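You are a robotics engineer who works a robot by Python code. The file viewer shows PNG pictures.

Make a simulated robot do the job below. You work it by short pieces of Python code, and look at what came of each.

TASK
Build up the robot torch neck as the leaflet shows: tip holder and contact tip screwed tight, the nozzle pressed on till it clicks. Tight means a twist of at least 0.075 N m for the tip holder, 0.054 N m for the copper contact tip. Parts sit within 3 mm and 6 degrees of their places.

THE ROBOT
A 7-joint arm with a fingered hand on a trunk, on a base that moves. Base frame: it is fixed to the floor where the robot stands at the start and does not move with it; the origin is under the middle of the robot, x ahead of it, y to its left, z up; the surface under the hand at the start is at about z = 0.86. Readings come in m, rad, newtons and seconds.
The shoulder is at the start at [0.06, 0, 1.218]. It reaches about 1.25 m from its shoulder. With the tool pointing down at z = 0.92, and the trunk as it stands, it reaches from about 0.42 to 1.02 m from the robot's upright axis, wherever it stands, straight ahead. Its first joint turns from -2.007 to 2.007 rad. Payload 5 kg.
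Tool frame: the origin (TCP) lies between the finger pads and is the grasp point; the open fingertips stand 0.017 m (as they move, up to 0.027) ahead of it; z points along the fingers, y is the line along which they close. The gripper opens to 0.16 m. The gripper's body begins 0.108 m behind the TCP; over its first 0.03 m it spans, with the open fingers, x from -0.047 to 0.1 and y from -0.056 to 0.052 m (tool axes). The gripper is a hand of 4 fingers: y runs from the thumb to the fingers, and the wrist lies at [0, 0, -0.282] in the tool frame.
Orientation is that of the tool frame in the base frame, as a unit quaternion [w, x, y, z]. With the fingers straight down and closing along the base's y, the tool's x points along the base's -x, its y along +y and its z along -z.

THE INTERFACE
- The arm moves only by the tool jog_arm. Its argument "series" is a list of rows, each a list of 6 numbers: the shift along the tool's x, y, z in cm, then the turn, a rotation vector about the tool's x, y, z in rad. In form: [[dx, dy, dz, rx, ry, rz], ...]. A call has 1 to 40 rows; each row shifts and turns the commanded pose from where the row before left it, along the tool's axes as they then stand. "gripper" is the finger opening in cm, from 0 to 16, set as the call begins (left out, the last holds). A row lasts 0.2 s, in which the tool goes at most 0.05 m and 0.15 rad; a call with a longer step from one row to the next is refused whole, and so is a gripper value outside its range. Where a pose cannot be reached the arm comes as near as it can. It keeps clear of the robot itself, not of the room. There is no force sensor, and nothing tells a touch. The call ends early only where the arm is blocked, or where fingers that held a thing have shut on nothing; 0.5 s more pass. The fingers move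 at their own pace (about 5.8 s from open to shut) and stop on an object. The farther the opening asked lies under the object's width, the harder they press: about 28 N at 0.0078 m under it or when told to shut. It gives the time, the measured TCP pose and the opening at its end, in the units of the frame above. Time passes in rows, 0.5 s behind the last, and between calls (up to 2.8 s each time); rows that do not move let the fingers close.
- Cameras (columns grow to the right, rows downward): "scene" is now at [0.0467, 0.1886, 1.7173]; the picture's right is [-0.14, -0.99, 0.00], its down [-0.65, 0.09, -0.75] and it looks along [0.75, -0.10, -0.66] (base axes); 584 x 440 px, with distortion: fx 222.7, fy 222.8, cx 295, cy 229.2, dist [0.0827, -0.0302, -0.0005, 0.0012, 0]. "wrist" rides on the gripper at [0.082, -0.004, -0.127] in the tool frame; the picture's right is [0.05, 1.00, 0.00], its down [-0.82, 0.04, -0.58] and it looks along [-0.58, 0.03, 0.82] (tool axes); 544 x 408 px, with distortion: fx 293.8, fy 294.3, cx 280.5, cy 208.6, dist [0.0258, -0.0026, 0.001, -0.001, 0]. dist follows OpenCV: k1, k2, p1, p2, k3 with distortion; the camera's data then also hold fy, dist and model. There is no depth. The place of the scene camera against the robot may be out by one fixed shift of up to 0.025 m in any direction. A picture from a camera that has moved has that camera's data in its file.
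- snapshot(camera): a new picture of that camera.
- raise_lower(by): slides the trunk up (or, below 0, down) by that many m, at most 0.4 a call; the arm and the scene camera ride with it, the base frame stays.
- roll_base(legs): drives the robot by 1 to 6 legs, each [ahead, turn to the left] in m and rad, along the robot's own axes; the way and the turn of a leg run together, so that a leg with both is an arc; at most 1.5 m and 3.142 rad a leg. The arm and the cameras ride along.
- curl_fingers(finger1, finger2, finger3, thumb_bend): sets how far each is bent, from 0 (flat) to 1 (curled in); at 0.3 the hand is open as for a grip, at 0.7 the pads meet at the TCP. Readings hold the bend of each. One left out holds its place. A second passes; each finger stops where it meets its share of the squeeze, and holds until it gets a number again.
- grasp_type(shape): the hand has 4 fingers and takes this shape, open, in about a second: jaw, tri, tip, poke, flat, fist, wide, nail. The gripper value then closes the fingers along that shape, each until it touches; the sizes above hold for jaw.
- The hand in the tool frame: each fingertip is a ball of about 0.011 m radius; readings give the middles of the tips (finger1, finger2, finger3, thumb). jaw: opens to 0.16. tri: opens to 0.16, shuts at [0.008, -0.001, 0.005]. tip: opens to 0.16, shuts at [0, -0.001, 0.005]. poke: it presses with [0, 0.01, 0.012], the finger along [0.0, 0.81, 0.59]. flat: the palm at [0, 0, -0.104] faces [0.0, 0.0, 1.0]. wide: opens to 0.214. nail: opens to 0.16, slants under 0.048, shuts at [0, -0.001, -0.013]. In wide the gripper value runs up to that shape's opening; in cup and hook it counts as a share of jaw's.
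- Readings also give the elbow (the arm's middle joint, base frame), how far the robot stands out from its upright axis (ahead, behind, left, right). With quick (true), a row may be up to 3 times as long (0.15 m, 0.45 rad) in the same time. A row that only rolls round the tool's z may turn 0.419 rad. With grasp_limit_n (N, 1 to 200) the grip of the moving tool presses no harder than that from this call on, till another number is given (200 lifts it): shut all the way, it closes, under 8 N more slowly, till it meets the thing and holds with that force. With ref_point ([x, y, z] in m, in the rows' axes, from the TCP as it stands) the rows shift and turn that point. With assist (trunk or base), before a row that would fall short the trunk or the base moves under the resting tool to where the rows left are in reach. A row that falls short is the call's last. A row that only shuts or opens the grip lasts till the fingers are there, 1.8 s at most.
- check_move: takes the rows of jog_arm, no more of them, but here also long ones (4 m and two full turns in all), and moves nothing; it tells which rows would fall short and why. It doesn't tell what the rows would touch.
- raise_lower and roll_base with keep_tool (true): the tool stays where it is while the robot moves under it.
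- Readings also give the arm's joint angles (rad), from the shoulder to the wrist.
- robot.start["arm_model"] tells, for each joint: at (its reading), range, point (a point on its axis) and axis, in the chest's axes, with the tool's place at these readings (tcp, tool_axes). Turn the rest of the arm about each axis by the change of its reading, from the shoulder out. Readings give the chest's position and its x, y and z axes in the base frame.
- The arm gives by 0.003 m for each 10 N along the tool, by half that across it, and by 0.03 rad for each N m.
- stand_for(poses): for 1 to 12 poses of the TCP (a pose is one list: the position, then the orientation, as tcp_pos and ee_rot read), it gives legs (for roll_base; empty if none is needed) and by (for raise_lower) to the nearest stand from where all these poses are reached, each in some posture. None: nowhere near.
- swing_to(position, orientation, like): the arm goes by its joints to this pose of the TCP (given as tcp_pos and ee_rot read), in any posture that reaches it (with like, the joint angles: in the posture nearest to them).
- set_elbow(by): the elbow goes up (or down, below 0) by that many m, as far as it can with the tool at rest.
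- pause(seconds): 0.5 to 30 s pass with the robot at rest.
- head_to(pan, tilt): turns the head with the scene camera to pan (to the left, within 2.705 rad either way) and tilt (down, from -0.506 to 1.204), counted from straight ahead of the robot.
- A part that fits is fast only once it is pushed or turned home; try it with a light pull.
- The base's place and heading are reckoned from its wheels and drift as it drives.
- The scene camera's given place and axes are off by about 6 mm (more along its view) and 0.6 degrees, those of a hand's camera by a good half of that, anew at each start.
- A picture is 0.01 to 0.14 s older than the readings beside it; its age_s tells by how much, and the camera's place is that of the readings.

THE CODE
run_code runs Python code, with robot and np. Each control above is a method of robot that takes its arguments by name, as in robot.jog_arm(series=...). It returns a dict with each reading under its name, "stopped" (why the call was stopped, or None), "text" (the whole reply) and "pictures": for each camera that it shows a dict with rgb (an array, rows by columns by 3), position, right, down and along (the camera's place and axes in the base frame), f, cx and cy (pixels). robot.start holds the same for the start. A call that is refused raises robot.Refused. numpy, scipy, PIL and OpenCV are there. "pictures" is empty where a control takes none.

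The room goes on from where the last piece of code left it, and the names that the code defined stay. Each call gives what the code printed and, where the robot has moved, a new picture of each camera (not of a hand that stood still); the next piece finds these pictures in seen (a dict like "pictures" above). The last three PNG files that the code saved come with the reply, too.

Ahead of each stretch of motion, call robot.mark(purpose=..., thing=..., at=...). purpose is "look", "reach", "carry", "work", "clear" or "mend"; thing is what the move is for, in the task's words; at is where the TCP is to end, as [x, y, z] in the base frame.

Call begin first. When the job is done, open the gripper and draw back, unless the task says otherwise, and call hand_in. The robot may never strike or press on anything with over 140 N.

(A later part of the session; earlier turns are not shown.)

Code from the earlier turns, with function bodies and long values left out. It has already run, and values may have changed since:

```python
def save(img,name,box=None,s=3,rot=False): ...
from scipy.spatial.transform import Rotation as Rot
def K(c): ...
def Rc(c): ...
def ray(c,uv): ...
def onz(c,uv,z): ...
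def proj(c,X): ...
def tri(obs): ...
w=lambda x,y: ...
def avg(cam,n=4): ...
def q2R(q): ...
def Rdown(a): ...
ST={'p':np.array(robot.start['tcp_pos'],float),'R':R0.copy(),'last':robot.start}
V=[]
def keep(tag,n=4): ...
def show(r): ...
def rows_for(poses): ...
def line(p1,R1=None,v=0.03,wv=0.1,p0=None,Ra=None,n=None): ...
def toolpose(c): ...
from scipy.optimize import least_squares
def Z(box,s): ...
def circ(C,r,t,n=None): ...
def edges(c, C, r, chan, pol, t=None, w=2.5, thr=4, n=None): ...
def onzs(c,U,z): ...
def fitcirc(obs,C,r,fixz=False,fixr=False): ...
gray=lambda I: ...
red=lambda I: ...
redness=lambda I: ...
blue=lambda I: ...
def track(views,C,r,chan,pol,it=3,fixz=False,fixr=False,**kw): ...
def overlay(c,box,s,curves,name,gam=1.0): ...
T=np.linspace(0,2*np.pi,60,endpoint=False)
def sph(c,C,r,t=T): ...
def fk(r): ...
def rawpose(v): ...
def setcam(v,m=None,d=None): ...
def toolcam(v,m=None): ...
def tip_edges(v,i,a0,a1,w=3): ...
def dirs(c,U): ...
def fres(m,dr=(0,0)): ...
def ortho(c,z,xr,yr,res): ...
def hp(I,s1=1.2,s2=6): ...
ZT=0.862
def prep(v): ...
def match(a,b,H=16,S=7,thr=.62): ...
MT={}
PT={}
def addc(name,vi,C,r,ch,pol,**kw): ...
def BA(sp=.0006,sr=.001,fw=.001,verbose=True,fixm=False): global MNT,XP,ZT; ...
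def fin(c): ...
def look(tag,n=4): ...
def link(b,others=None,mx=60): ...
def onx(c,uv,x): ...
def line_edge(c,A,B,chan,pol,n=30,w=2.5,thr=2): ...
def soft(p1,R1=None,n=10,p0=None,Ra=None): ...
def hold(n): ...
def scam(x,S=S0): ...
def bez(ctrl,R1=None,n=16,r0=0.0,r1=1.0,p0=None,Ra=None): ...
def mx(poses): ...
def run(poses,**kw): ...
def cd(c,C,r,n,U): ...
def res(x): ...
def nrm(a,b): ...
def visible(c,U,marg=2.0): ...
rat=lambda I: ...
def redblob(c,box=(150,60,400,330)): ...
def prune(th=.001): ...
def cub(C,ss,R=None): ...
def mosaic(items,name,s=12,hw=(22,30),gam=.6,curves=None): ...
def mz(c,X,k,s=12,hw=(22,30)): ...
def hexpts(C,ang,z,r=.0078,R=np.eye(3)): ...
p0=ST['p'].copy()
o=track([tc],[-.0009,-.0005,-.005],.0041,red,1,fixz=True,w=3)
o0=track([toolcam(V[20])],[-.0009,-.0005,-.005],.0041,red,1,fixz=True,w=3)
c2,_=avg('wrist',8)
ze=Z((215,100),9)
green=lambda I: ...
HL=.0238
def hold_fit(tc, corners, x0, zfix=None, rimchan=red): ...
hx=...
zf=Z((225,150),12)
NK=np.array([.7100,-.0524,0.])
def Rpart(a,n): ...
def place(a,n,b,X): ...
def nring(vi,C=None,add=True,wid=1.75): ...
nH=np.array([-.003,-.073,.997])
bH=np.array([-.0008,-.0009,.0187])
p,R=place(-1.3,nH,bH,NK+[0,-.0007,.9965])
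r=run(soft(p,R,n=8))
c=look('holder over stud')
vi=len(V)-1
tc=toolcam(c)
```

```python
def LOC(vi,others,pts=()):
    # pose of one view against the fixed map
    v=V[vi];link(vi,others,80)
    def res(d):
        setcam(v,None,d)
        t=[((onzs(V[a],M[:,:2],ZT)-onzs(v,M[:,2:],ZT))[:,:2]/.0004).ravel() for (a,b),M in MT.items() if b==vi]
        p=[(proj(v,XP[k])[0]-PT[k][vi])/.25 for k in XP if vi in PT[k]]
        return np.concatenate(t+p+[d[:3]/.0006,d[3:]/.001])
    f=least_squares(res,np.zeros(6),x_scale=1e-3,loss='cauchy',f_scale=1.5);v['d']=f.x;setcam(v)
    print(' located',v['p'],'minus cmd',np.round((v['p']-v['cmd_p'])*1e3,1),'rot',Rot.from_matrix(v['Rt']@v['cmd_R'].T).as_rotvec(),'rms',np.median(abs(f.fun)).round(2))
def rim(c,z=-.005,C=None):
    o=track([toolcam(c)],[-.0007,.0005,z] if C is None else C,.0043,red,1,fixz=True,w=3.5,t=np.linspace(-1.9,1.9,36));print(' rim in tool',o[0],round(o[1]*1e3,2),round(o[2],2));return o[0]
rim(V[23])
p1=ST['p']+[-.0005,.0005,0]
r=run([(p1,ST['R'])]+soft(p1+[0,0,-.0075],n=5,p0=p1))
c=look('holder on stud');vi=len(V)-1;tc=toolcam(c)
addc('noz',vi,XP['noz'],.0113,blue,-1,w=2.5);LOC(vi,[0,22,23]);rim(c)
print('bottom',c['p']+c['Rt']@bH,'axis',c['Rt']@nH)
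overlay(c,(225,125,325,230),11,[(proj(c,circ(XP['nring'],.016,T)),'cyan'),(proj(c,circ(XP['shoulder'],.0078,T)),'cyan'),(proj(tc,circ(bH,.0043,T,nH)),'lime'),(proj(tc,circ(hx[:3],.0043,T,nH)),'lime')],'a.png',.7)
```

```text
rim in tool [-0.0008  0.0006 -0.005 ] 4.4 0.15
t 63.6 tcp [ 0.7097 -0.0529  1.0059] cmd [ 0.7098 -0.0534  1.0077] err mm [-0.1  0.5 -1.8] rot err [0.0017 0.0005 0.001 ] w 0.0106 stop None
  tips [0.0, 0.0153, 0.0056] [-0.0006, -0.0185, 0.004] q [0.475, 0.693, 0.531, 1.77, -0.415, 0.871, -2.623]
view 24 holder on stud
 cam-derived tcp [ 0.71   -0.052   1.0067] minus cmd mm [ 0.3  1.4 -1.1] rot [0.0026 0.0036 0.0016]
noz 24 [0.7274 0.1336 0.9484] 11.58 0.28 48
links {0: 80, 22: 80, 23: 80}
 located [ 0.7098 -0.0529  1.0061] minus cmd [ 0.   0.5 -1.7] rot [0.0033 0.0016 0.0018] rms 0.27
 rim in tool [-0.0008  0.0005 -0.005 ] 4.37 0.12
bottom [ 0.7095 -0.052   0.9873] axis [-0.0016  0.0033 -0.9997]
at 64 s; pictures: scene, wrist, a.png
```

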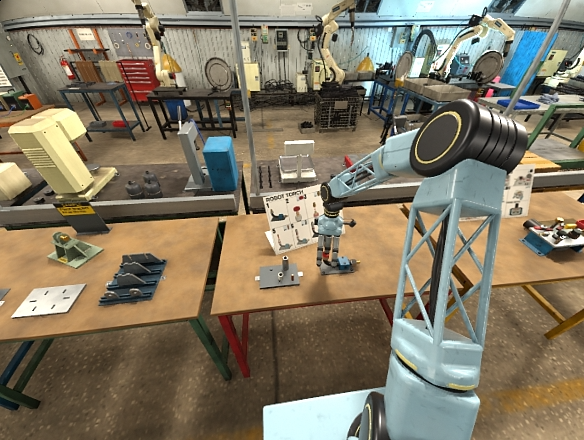

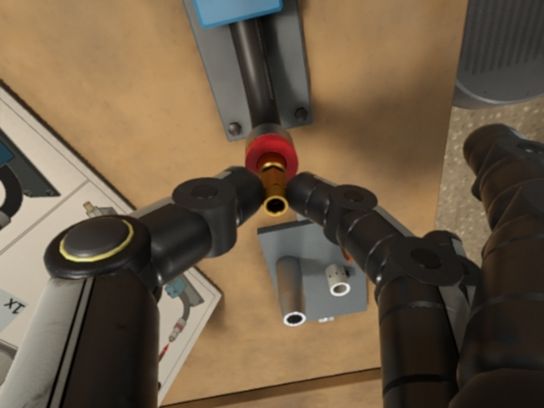

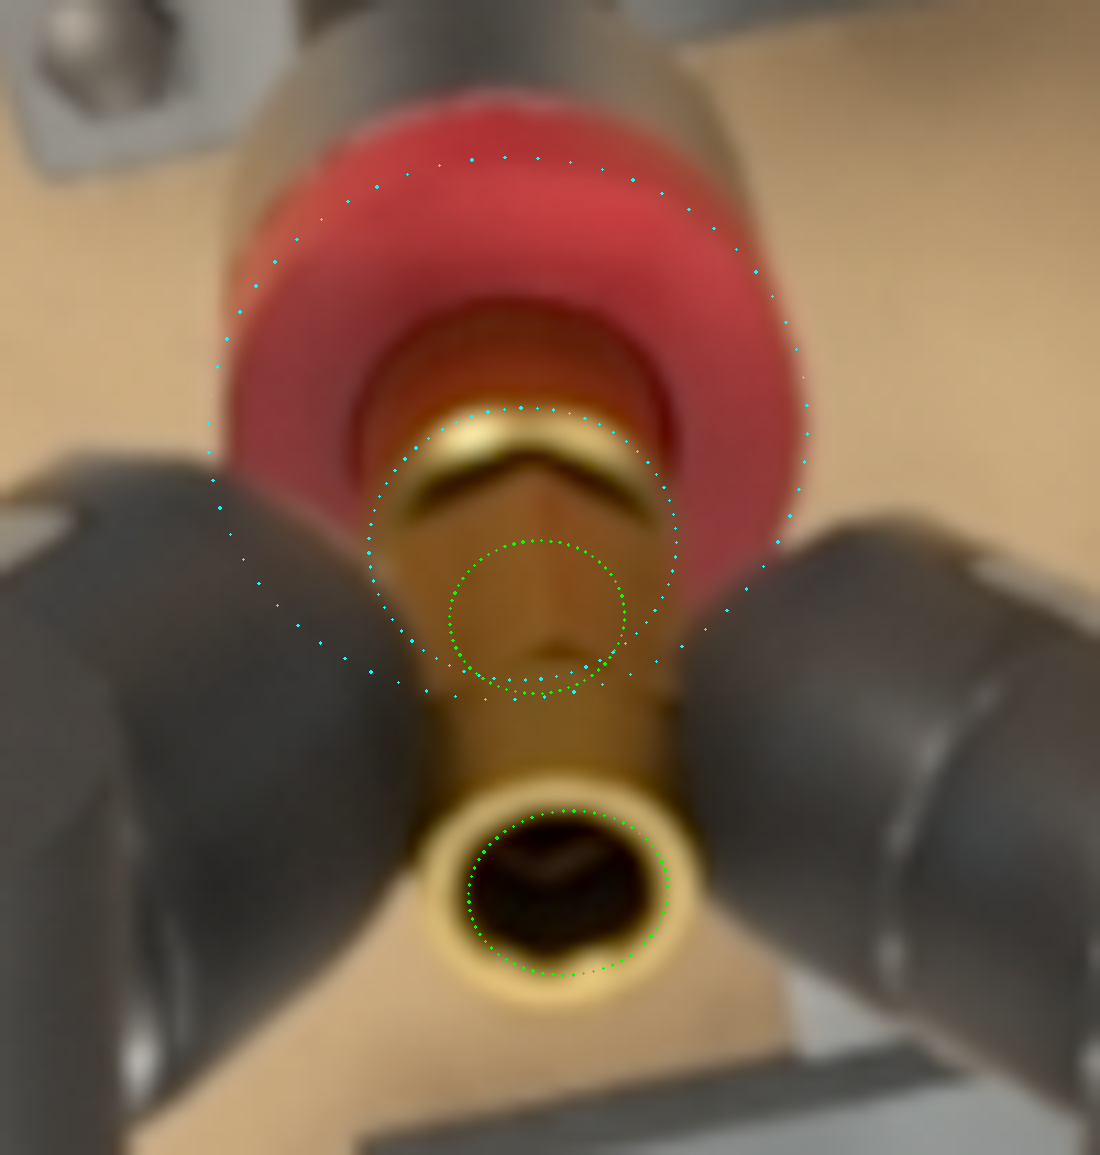

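```python
r=run(line(ST['p']+[.0002,-.0002,-.004],n=3))
c=look('holder at thread');vi=len(V)-1;tc=toolcam(c)
addc('noz',vi,XP['noz'],.0113,blue,-1,w=2.5);LOC(vi,[0,22,23]);rim(c)
print('bottom',c['p']+c['Rt']@bH,'axis',c['Rt']@nH)
overlay(c,(225,125,325,230),11,[(proj(c,circ(XP['nring'],.016,T)),'cyan'),(proj(c,circ(XP['shoulder'],.0078,T)),'cyan'),(proj(tc,circ(bH,.0043,T,nH)),'lime'),(proj(tc,circ(hx[:3],.0043,T,nH)),'lime')],'a.png',.7)
```

```text
t 64.4 tcp [ 0.7095 -0.0518  1.0046] cmd [ 0.71   -0.0536  1.0037] err mm [-0.5  1.8  0.9] rot err [0.0017 0.0005 0.001 ] w 0.0108 stop None
  tips [0.0, 0.0153, 0.0056] [-0.0002, -0.0172, 0.0036] q [0.473, 0.696, 0.529, 1.768, -0.417, 0.869, -2.621]
view 25 holder at thread
 cam-derived tcp [ 0.7093 -0.0532  1.0052] minus cmd mm [-0.6  0.4  1.5] rot [0.0008 0.0005 0.0014]
noz 25 [0.7265 0.1317 0.9484] 11.55 0.23 48
links {0: 80, 22: 80, 23: 80}
 located [ 0.7101 -0.053   1.0048] minus cmd [0.2 0.7 1. ] rot [0.0029 0.0009 0.0018] rms 0.29
 rim in tool [-0.0015  0.0008 -0.005 ] 4.39 0.16
bottom [ 0.7098 -0.0521  0.9861] axis [-0.0009  0.0029 -0.9997]
at 64 s; pictures: scene, wrist, a.png
```

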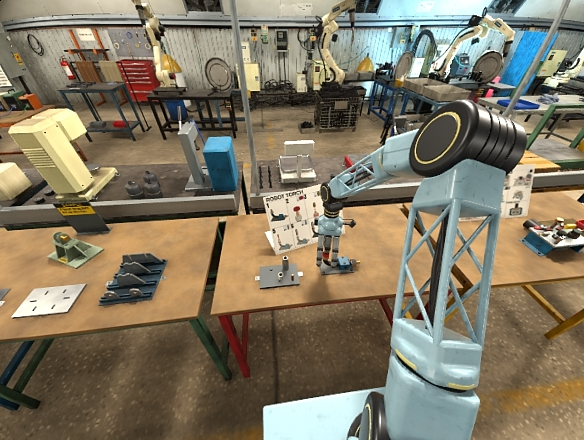

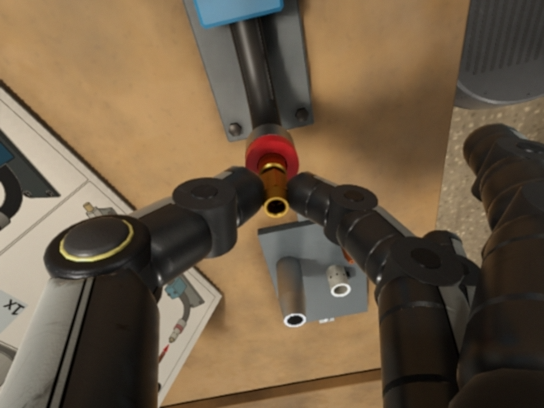

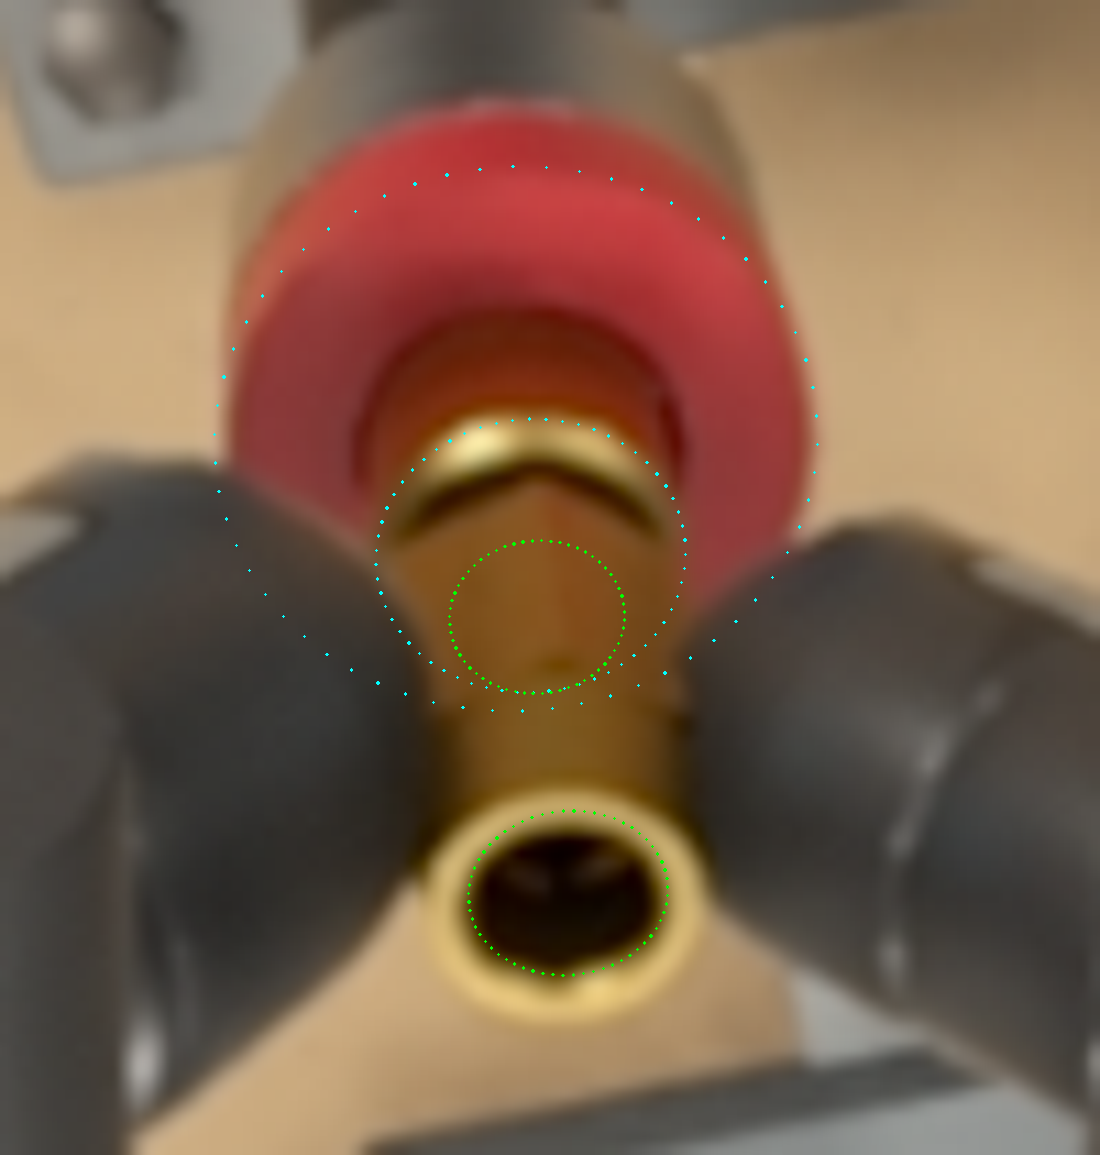

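```python
def about(ang,dz,n,ctr,p0=None,Ra=None,dz0=0.):
    p0=ST['p'] if p0 is None else p0;Ra=ST['R'] if Ra is None else Ra;ctr=np.array([ctr[0],ctr[1],0.])
    wv=np.ones(n);wv[0]=wv[-1]=.5;s=np.cumsum(wv)/wv.sum();out=[]
    for k in s:
        M=Rot.from_rotvec([0,0,-ang*k]).as_matrix();out.append((ctr+M@(p0-ctr)+[0,0,dz0+dz*k],M@Ra))
    return out
CT=np.array([.7097,-.0531])
robot.mark(purpose='work',thing='tip holder',at=[.7099,-.0524,1.0])
path=about(3.0,-.0007,22,CT,dz0=.0008);print(mx(path))
r=run(path,grasp_limit_n=14)
print([l for l in r['text'].split('\n') if 'allow' in l])
c=look('holder half turn');vi=len(V)-1;tc=toolcam(c)
LOC(vi,[0,15,16,22,25]);rt=rim(c)
def axis_h(c,uv,ax=None):
    ax=NK if ax is None else ax
    o,d=ray(c,uv);t=((ax[:2]-o[:2])@d[:2])/(d[:2]@d[:2]);return o+t*d
for k in(24,25,vi):print(k,'top on axis',axis_h(V[k],proj(toolcam(V[k]),rim(V[k]))[0]))
overlay(c,(225,125,325,230),11,[(proj(c,circ(XP['nring'],.016,T)),'cyan'),(proj(c,circ(XP['shoulder'],.0078,T)),'cyan'),(proj(tc,circ(bH,.0043,T,nH)),'lime'),(proj(tc,circ(hx[:3],.0043,T,nH)),'lime')],'a.png',.7)
```

```text
(22, np.float64(0.07844950524093029), np.float64(0.1428571428571434))
t 69.1 tcp [ 0.7087 -0.0516  1.0053] cmd [ 0.7094 -0.0526  1.0038] err mm [-0.7  1.   1.5] rot err [ 0.0029 -0.0049 -0.001 ] w 0.0097 stop None
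  tips [0.0, 0.0153, 0.0056] [0.0, -0.0164, 0.0035] q [-0.096, 0.578, -0.225, 1.892, 0.22, 0.614, -0.133]
["joints allow a turn about the tool's z of: [3.84, -4.014]"]
view 26 holder half turn
 cam-derived tcp [ 0.7083 -0.052   1.0047] minus cmd mm [-1.1  0.6  0.8] rot [ 0.0016 -0.0072 -0.0028]
links {0: 77, 15: 80, 16: 53, 22: 74, 25: 72}
 located [ 0.7091 -0.0517  1.0046] minus cmd [-0.3  0.9  0.8] rot [ 0.0032 -0.0072 -0.0022] rms 0.23
 rim in tool [-0.0009  0.0013 -0.005 ] 4.13 0.31
 rim in tool [-0.0008  0.0005 -0.005 ] 4.37 0.12
24 top on axis [ 0.7099 -0.0524  1.0114]
 rim in tool [-0.0015  0.0008 -0.005 ] 4.39 0.16
25 top on axis [ 0.7099 -0.0524  1.0112]
 rim in tool [-0.0009  0.0013 -0.005 ] 4.13 0.31
26 top on axis [ 0.7099 -0.0524  1.0103]
at 69 s; pictures: scene, wrist, a.png
```

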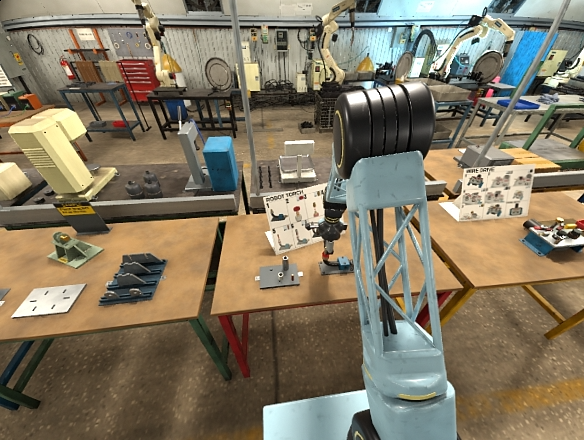

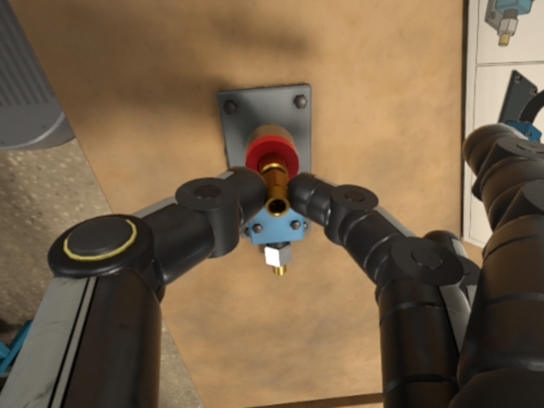

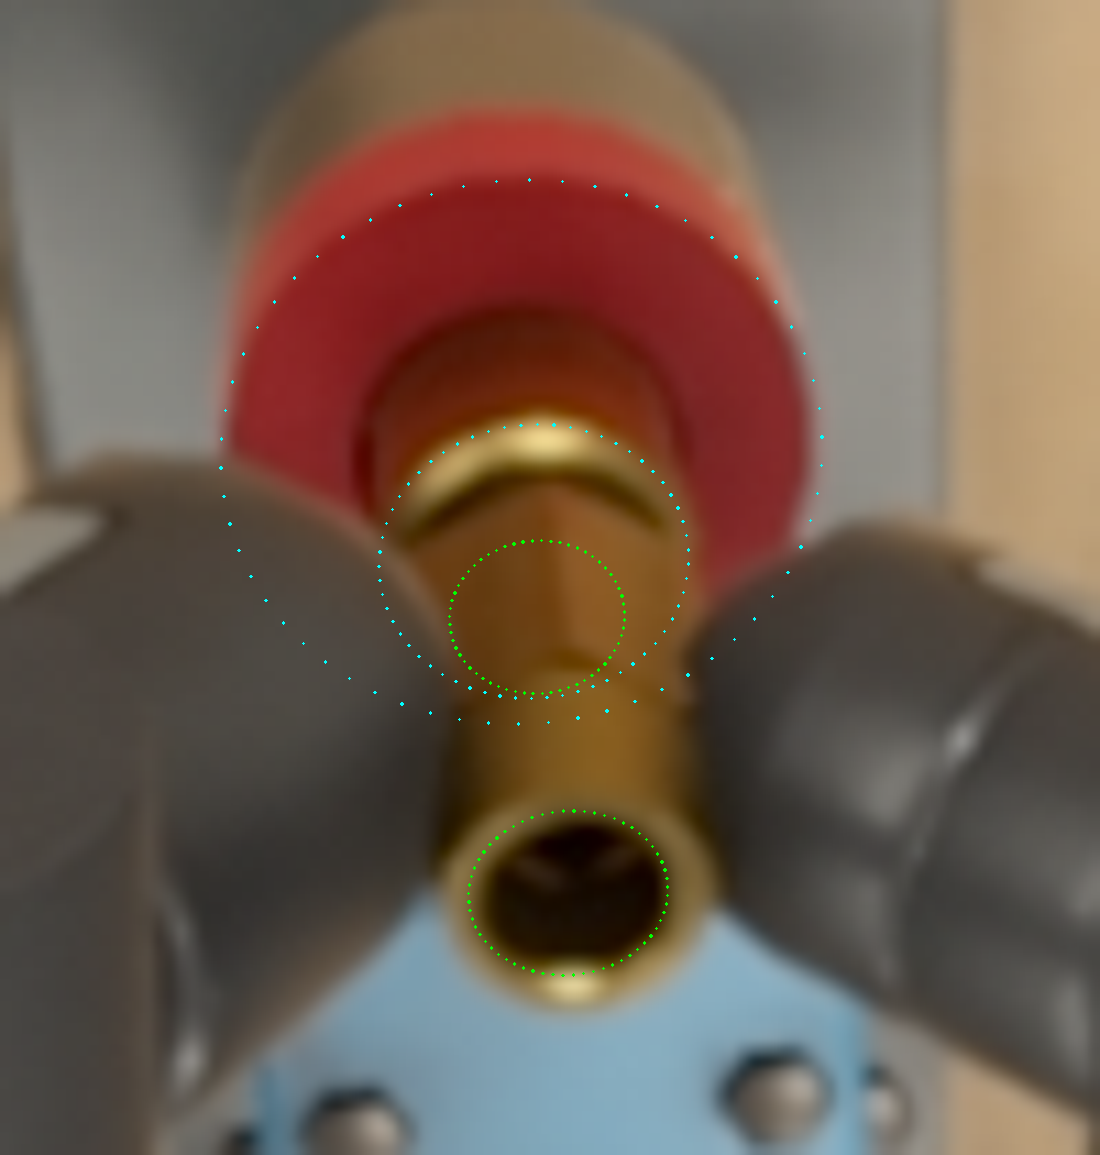

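```python
path=about(3.15,-.0006,23,CT);print(mx(path))
r=run(path)
print([l for l in r['text'].split('\n') if 'allow' in l])
c=look('holder one turn');vi=len(V)-1;tc=toolcam(c)
addc('noz',vi,XP['noz'],.0113,blue,-1,w=3);LOC(vi,[0,22,23,25]);rt=rim(c)
print('top on axis',axis_h(c,proj(tc,rt)[0]))
overlay(c,(225,125,325,230),11,[(proj(c,circ(XP['nring'],.016,T)),'cyan'),(proj(c,circ(XP['shoulder'],.0078,T)),'cyan'),(proj(tc,circ(bH,.0043,T,nH)),'lime'),(proj(tc,circ(hx[:3],.0043,T,nH)),'lime')],'a.png',.7)
```

```text
(23, np.float64(0.008973891099611919), np.float64(0.14318181818181852))
t 74.0 tcp [ 0.71   -0.0533  1.0031] cmd [ 0.71   -0.0536  1.0032] err mm [-0.   0.3 -0.1] rot err [ 0.0008 -0.0025  0.0059] w 0.0092 stop None
  tips [0.0009, 0.0138, 0.0057] [0.0002, -0.0167, 0.0046] q [-0.597, 0.894, -0.993, 1.77, 0.84, 1.056, 2.541]
["joints allow a turn about the tool's z of: [0.698, -6.283]"]
view 27 holder one turn
 cam-derived tcp [ 0.7108 -0.0512  1.005 ] minus cmd mm [0.8 2.4 1.8] rot [ 0.0015 -0.0019  0.0036]
noz 27 [0.7279 0.1345 0.9484] 11.58 0.29 48
links {0: 80, 22: 80, 23: 80, 25: 80}
 located [ 0.7104 -0.053   1.0044] minus cmd [0.3 0.6 1.2] rot [ 0.0023 -0.0017  0.0046] rms 0.3
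 rim in tool [-0.0009  0.0009 -0.005 ] 4.34 0.16
top on axis [ 0.7099 -0.0524  1.01  ]
at 74 s; pictures: scene, wrist, a.png
```

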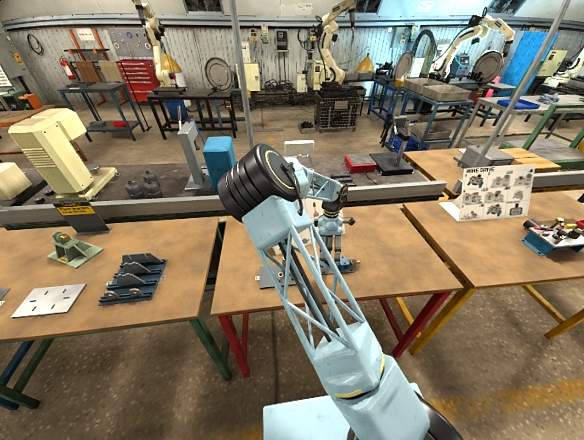

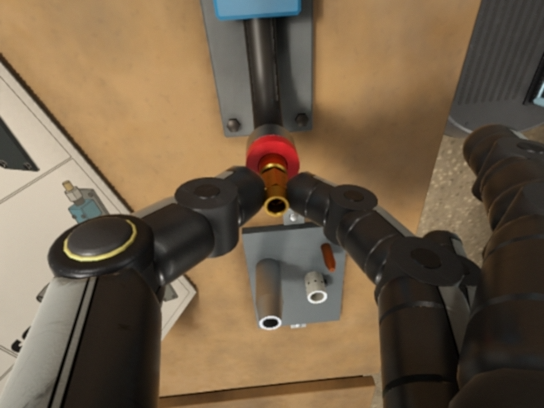

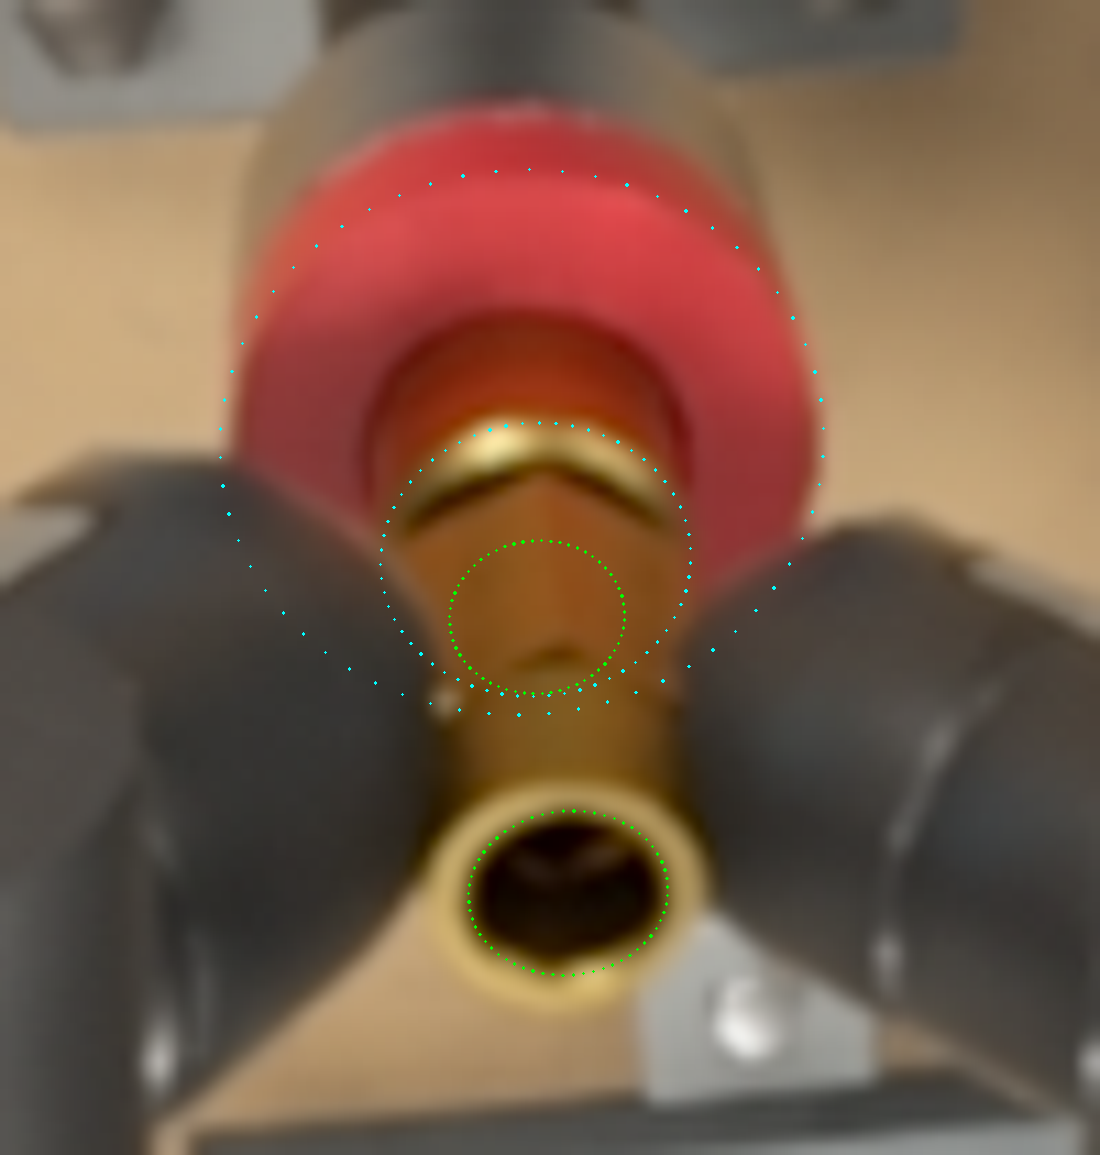

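```python
def roll(ang,step=.32,dz=0.,p0=None,Ra=None):
    p=(ST['p'] if p0 is None else np.array(p0,float)).copy();R=ST['R'] if Ra is None else Ra
    sg=np.sign(ang);n=int(np.ceil((abs(ang)-.28)/step));L=[.14]+[(abs(ang)-.28)/n]*n+[.14];out=[]
    for i,a in enumerate(L):
        R=R@Rot.from_rotvec([0,0,sg*a]).as_matrix()
        if i in(0,len(L)-1):p=p+[0,0,dz/2]
        out.append((p.copy(),R))
    return out
def rows_for(poses):
    p,R=ST['p'],ST['R'];rows=[]
    for pp,RR in poses:
        x=np.r_[R.T@(pp-p)*100,Rot.from_matrix(R.T@RR).as_rotvec()];x[abs(x)<1e-9]=0
        rows.append([float(v) for v in x]);p,R=pp,RR
    return rows
A=4.85
p1=np.array([CT[0],CT[1],1.0030])
robot.mark(purpose='work',thing='tip holder',at=[float(x) for x in p1])
path=[(ST['p']+[0,0,.0015],ST['R'])]*3
path+=line(p1,Rdown(A),n=2,p0=path[-1][0])+roll(-2*np.pi,.36,p0=p1,Ra=Rdown(A))
print(mx(path),robot.check_move(series=rows_for(path))['text'])
r=run(path,gripper=2.3);A-=2*np.pi
c=look('holder, wound back');vi=len(V)-1;tc=toolcam(c)
addc('noz',vi,XP['noz'],.0113,blue,-1,w=3);LOC(vi,[0,22,23,27]);rt=rim(c,-.008,[0,0,-.008])
print('top on axis',axis_h(c,proj(tc,rt)[0]))
overlay(c,(215,125,335,235),10,[(proj(c,circ(XP['nring'],.016,T)),'cyan'),(proj(c,circ(XP['shoulder'],.0078,T)),'cyan')],'a.png',.7)
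```

```text
(24, np.float64(0.15000000000000566), np.float64(0.35312854748115247)) every row is in reach
fingertips at the last pose, as now bent (base frame): [[0.611, -0.069, 0.999], [0.696, -0.051, 0.997], [0.62, -0.01, 0.999], [0.726, -0.055, 0.999]]
t 79.3 tcp [ 0.71   -0.0519  1.0032] cmd [ 0.7097 -0.0531  1.003 ] err mm [0.3 1.2 0.2] rot err [0.0032 0.0054 0.006 ] w 0.0226 stop None
  tips [0.0004, 0.0214, 0.0064] [0.0001, -0.0238, 0.0027] q [0.459, 0.66, 0.501, 1.824, -0.433, 0.77, -2.74]
view 28 holder, wound back
 cam-derived tcp [ 0.7109 -0.0505  1.0042] minus cmd mm [1.2 2.6 1.2] rot [0.0043 0.0036 0.0051]
noz 28 [0.7279 0.1347 0.9484] 11.66 0.27 48
links {0: 80, 22: 80, 23: 80, 27: 80}
 located [ 0.7104 -0.0517  1.0033] minus cmd [0.7 1.4 0.3] rot [0.004  0.0036 0.0061] rms 0.31
 rim in tool [ 0.0015  0.0004 -0.008 ] 4.34 0.06
top on axis [ 0.7099 -0.0524  1.0102]
at 79 s; pictures: scene, wrist, a.png
```

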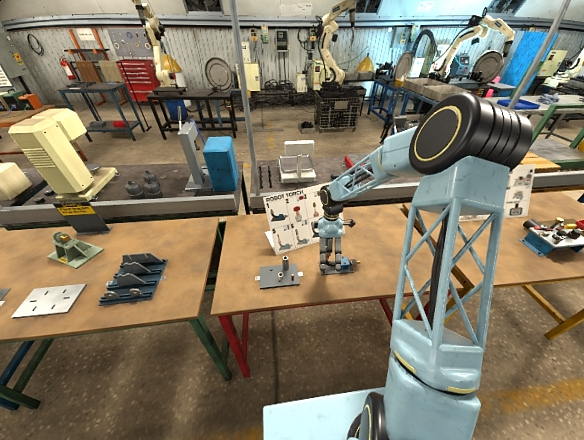

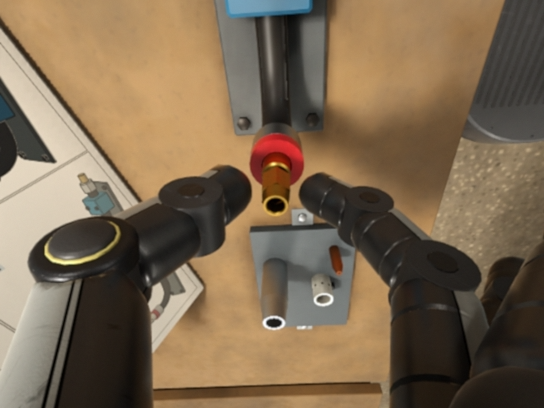

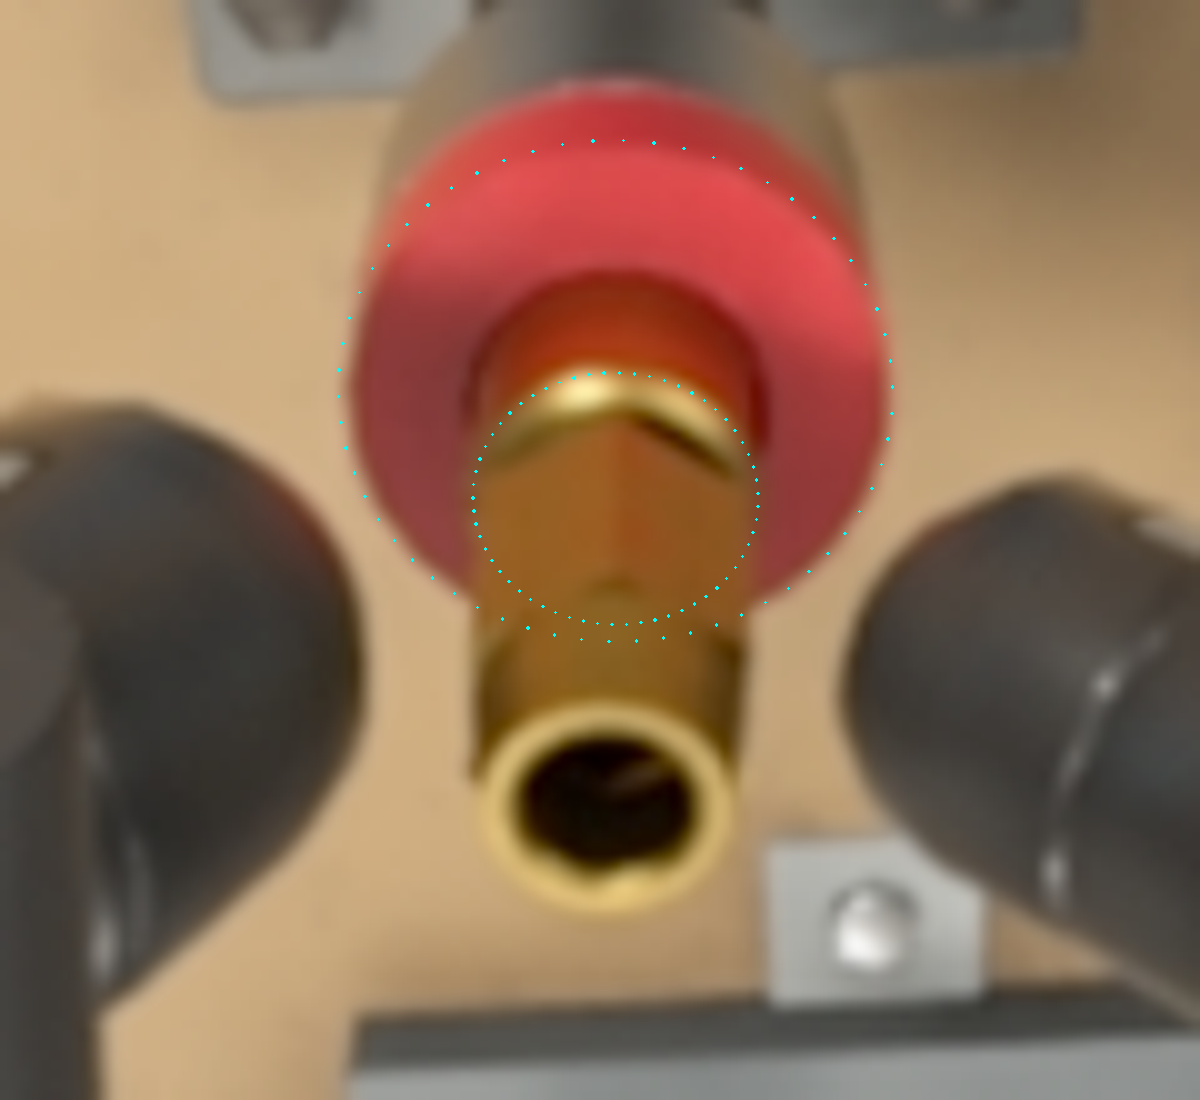

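```python
def hview(tag,others=(0,22,23,27,28),name='a.png'):
    c=look(tag);vi=len(V)-1;tc=toolcam(c)
    u=proj(c,XP['noz'])[0]
    if 235<u[0]<330 and 270<u[1]<380: addc('noz',vi,XP['noz'],.0113,blue,-1,w=3)
    LOC(vi,list(others));X=c['Rt'].T@(np.array([NK[0],NK[1],HT[-1]])-c['p']);rt=rim(c,X[2],X)
    h=axis_h(c,proj(tc,rt)[0]);HT.append(h[2]);print('top on axis',h)
    overlay(c,(215,125,335,235),10,[(proj(c,circ(XP['nring'],.016,T)),'cyan'),(proj(c,circ(XP['shoulder'],.0078,T)),'cyan')],name,.7);return c
HT=[1.0101]
r=run(line([CT[0]-.0002,CT[1]-.0003,1.0018],n=1))
r=run(hold(1),gripper=0,grasp_limit_n=11)
r=run(roll(2*np.pi,.32,dz=-.0012));A+=2*np.pi
c=hview('holder two turns')
```

```text
t 79.8 tcp [ 0.7101 -0.0537  1.0014] cmd [ 0.7095 -0.0534  1.0018] err mm [ 0.6 -0.3 -0.4] rot err [0.0058 0.0024 0.0032] w 0.0226 stop None
  tips [0.0004, 0.0214, 0.0064] [0.0001, -0.0238, 0.0027] q [0.459, 0.661, 0.501, 1.824, -0.433, 0.768, -2.738]
t 81.3 tcp [ 0.7097 -0.0535  1.001 ] cmd [ 0.7095 -0.0534  1.0018] err mm [ 0.2 -0.1 -0.8] rot err [0.0045 0.0039 0.0032] w 0.0098 stop None
  tips [0.0005, 0.0152, 0.0064] [-0.0002, -0.0172, 0.0036] q [0.459, 0.663, 0.501, 1.826, -0.433, 0.768, -2.738]
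t 85.9 tcp [ 0.71   -0.0524  1.0003] cmd [ 0.7095 -0.0534  1.0006] err mm [ 0.5  1.  -0.3] rot err [0.     0.     0.0003] w 0.01 stop None
  tips [0.0005, 0.0152, 0.0064] [-0.0002, -0.0172, 0.0036] q [-0.618, 0.874, -0.997, 1.829, 0.897, 0.969, 2.499]
view 29 holder two turns
 cam-derived tcp [ 0.7088 -0.0514  1.0012] minus cmd mm [-0.7  2.   0.6] rot [ 0.0011  0.0006 -0.0018]
noz 29 [0.7265 0.1344 0.9484] 11.59 0.26 48
links {0: 80, 22: 80, 23: 80, 27: 80, 28: 80}
 located [ 0.71   -0.0527  1.0002] minus cmd [ 0.5  0.7 -0.4] rot [0.0019 0.0006 0.0006] rms 0.33
 rim in tool [ 0.0005  0.0002 -0.0099] 4.36 0.04
top on axis [ 0.7098 -0.0524  1.009 ]
at 86 s; pictures: scene, wrist, a.png
```

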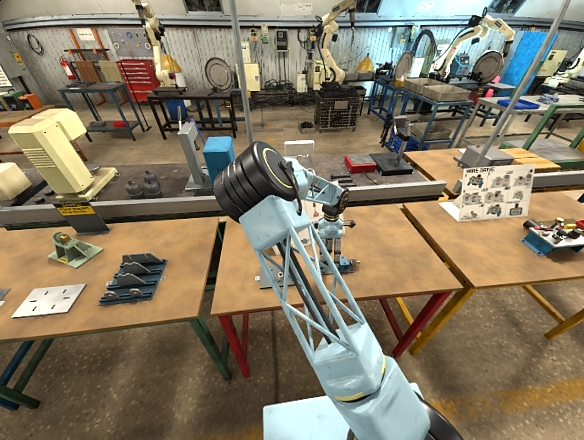

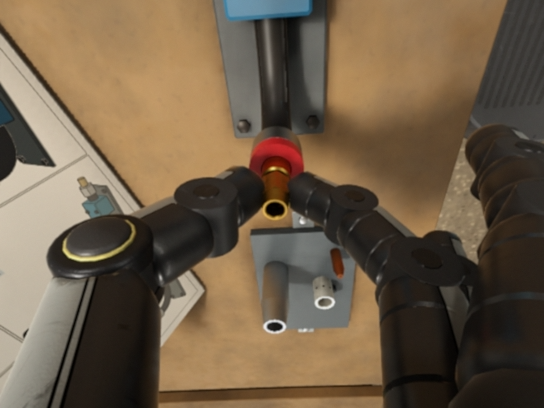

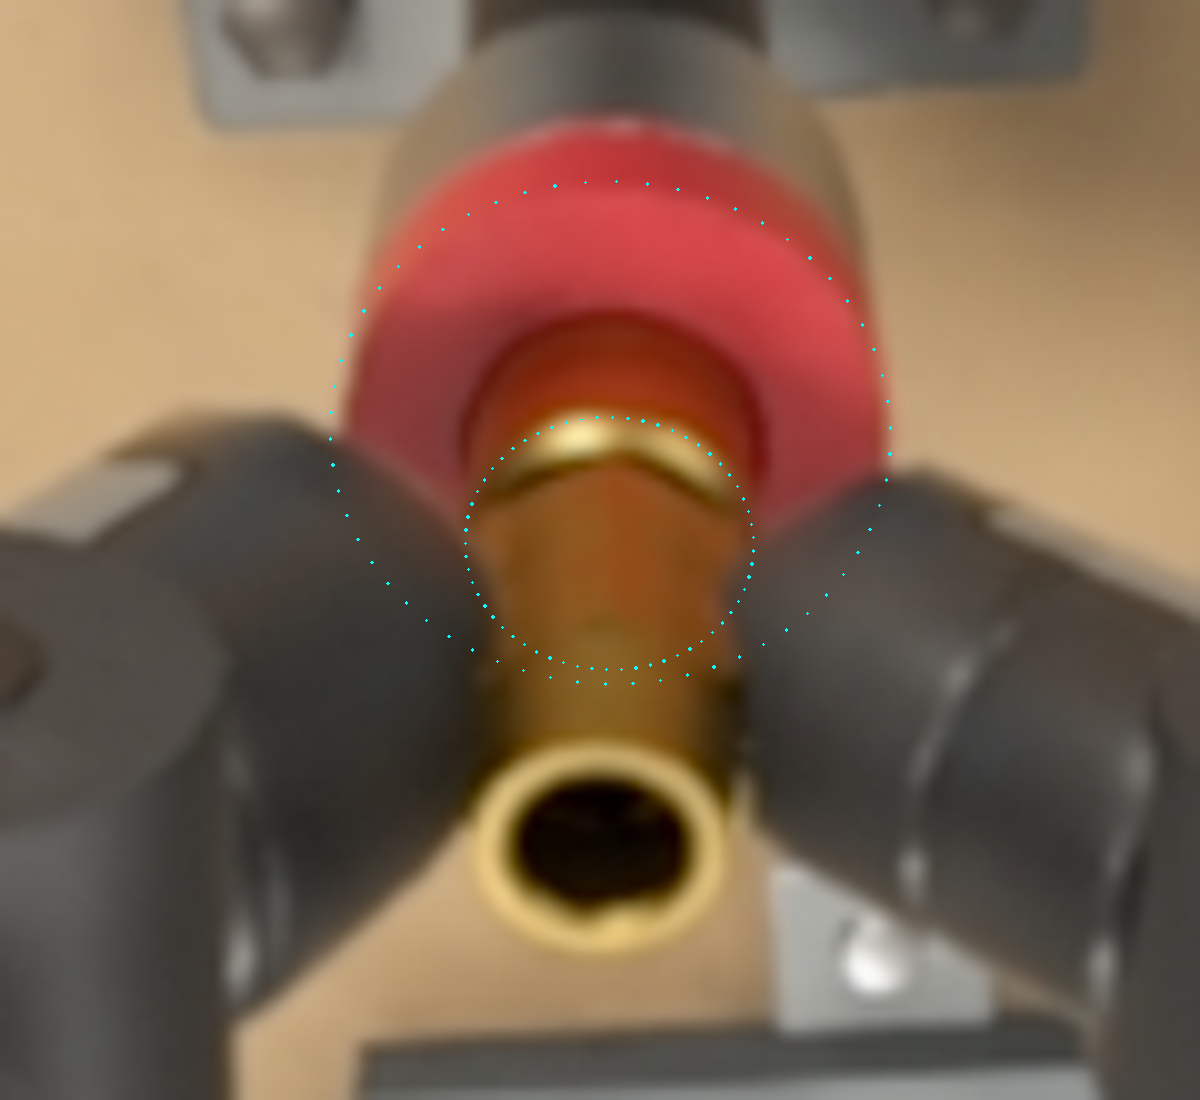

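```python
def back(ang=2*np.pi,w=2.2,dz=0.):
    global A
    r=run(hold(3)+roll(-ang,.40,dz=dz),gripper=w);A-=ang;return r
def fwd(ang=2*np.pi,pitch=.0011,step=.32,**kw):
    global A
    r=run(roll(ang,step,dz=-pitch*ang/2/np.pi),**kw);A+=ang;return r
r=back()
if not r['stopped']:
    r=run(hold(1),gripper=0,grasp_limit_n=11)
    r=fwd()
c=hview('holder three turns')
```

```text
t 91.5 tcp [ 0.7104 -0.0523  1.0008] cmd [ 0.7095 -0.0534  1.0006] err mm [0.9 1.1 0.2] rot err [-0.0013  0.0015  0.0116] w 0.0225 stop None
  tips [-0.0001, 0.0221, 0.0053] [0.0004, -0.0243, 0.0048] q [0.456, 0.661, 0.499, 1.831, -0.442, 0.763, -2.733]
t 93.0 tcp [ 0.7084 -0.0531  1.0007] cmd [ 0.7095 -0.0534  1.0006] err mm [-1.1  0.3  0.1] rot err [-0.0015 -0.0013  0.0032] w 0.0105 stop None
  tips [0.0, 0.0141, 0.0059] [-0.0005, -0.0182, 0.0041] q [0.456, 0.661, 0.497, 1.831, -0.44, 0.763, -2.73]
t 97.6 tcp [ 0.7096 -0.0538  0.9976] cmd [ 0.7095 -0.0534  0.9995] err mm [ 0.1 -0.4 -1.9] rot err [-0.0002 -0.0028 -0.0012] w 0.01 stop None
  tips [0.0, 0.0141, 0.0059] [-0.0005, -0.0182, 0.0041] q [-0.618, 0.874, -0.997, 1.831, 0.901, 0.967, 2.496]
view 30 holder three turns
 cam-derived tcp [ 0.7095 -0.0511  0.9999] minus cmd mm [0.  2.3 0.4] rot [ 0.0006 -0.0021 -0.0023]
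noz 30 [0.7275 0.1338 0.9484] 11.58 0.32 48
links {0: 80, 22: 80, 23: 80, 27: 80, 28: 80}
 located [ 0.7095 -0.0525  0.9991] minus cmd [ 0.   0.9 -0.4] rot [ 0.0022 -0.001  -0.0009] rms 0.32
 rim in tool [ 0.0008 -0.0004 -0.0099] 4.31 0.04
top on axis [ 0.7099 -0.0524  1.0076]
at 98 s; pictures: scene, wrist, a.png
```

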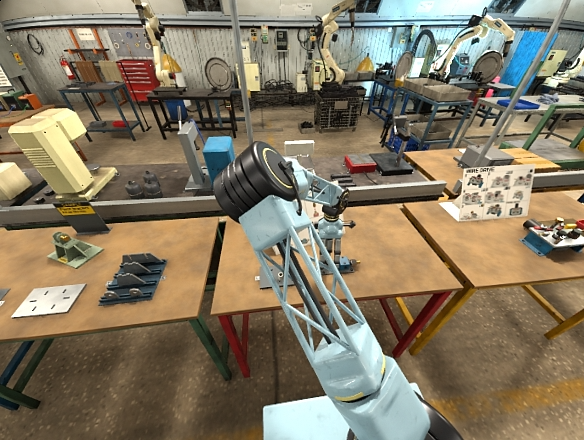

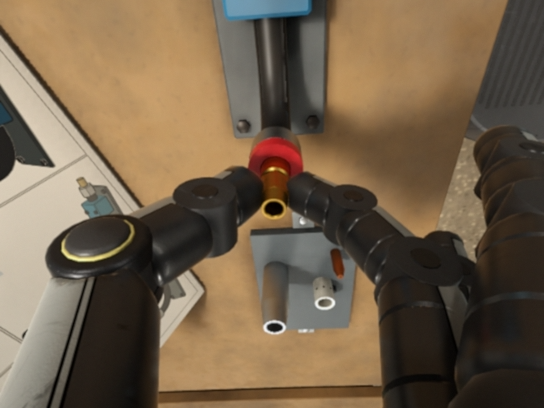

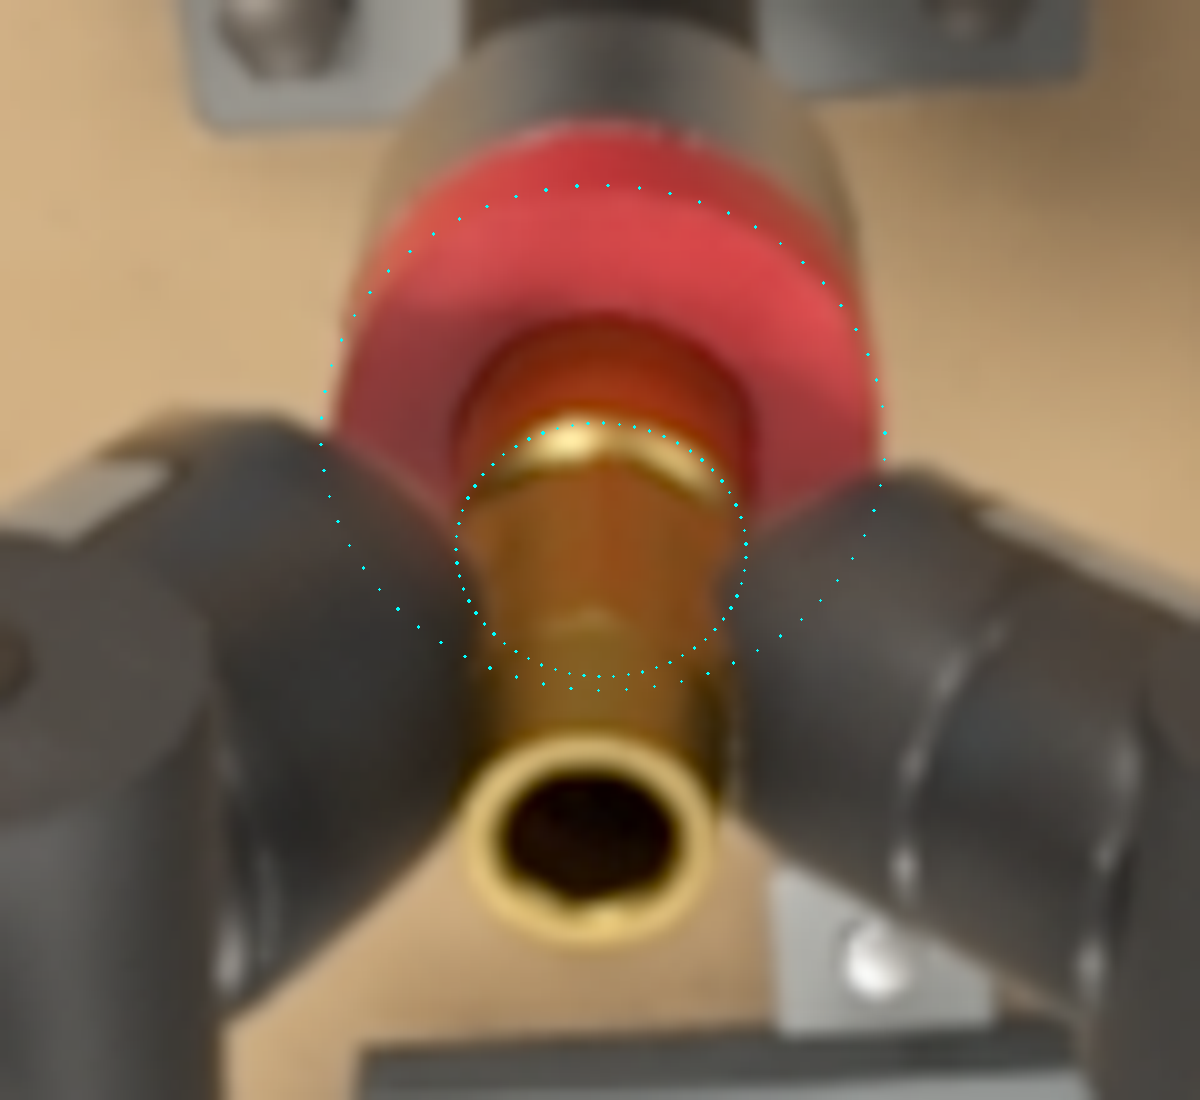

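```python
r=back()
if not r['stopped']:
    r=run(hold(1),gripper=0,grasp_limit_n=11)
    r=fwd(np.radians(150),pitch=.0012)
c=hview('holder 3.4 turns',others=(0,15,16,18,26))
```

```text
t 103.1 tcp [ 0.7082 -0.0535  0.9999] cmd [ 0.7095 -0.0534  0.9995] err mm [-1.3 -0.1  0.4] rot err [-0.0039  0.0045  0.0088] w 0.0211 stop None
  tips [-0.0005, 0.0216, 0.0073] [0.0006, -0.0233, 0.0042] q [0.443, 0.658, 0.482, 1.831, -0.428, 0.761, -2.745]
t 104.6 tcp [ 0.7085 -0.0534  0.9995] cmd [ 0.7095 -0.0534  0.9995] err mm [-1.  0.  0.] rot err [0.0004 0.0056 0.006 ] w 0.0101 stop None
  tips [-0.0004, 0.0144, 0.0063] [0.0006, -0.0193, 0.0034] q [0.442, 0.658, 0.48, 1.829, -0.426, 0.761, -2.742]
t 107.1 tcp [ 0.7097 -0.053   0.9988] cmd [ 0.7095 -0.0534  0.999 ] err mm [ 0.2  0.4 -0.2] rot err [ 0.0005 -0.0028  0.001 ] w 0.01 stop None
  tips [-0.0004, 0.0144, 0.0063] [-0.0005, -0.0185, 0.0033] q [-0.04, 0.611, -0.159, 1.831, 0.143, 0.707, -0.585]
view 31 holder 3.4 turns
 cam-derived tcp [ 0.7107 -0.0521  0.9979] minus cmd mm [ 1.2  1.3 -1.1] rot [ 0.0013 -0.0025  0.001 ]
links {0: 78, 15: 80, 16: 80, 18: 80, 26: 80}
 located [ 0.7101 -0.052   0.9987] minus cmd [ 0.6  1.4 -0.3] rot [ 0.0014 -0.0023 -0.0006] rms 0.23
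 rim in tool [ 0.0002 -0.0003 -0.0089] 4.22 0.1
top on axis [ 0.7099 -0.0525  1.0067]
at 107 s; pictures: scene, wrist, a.png
```

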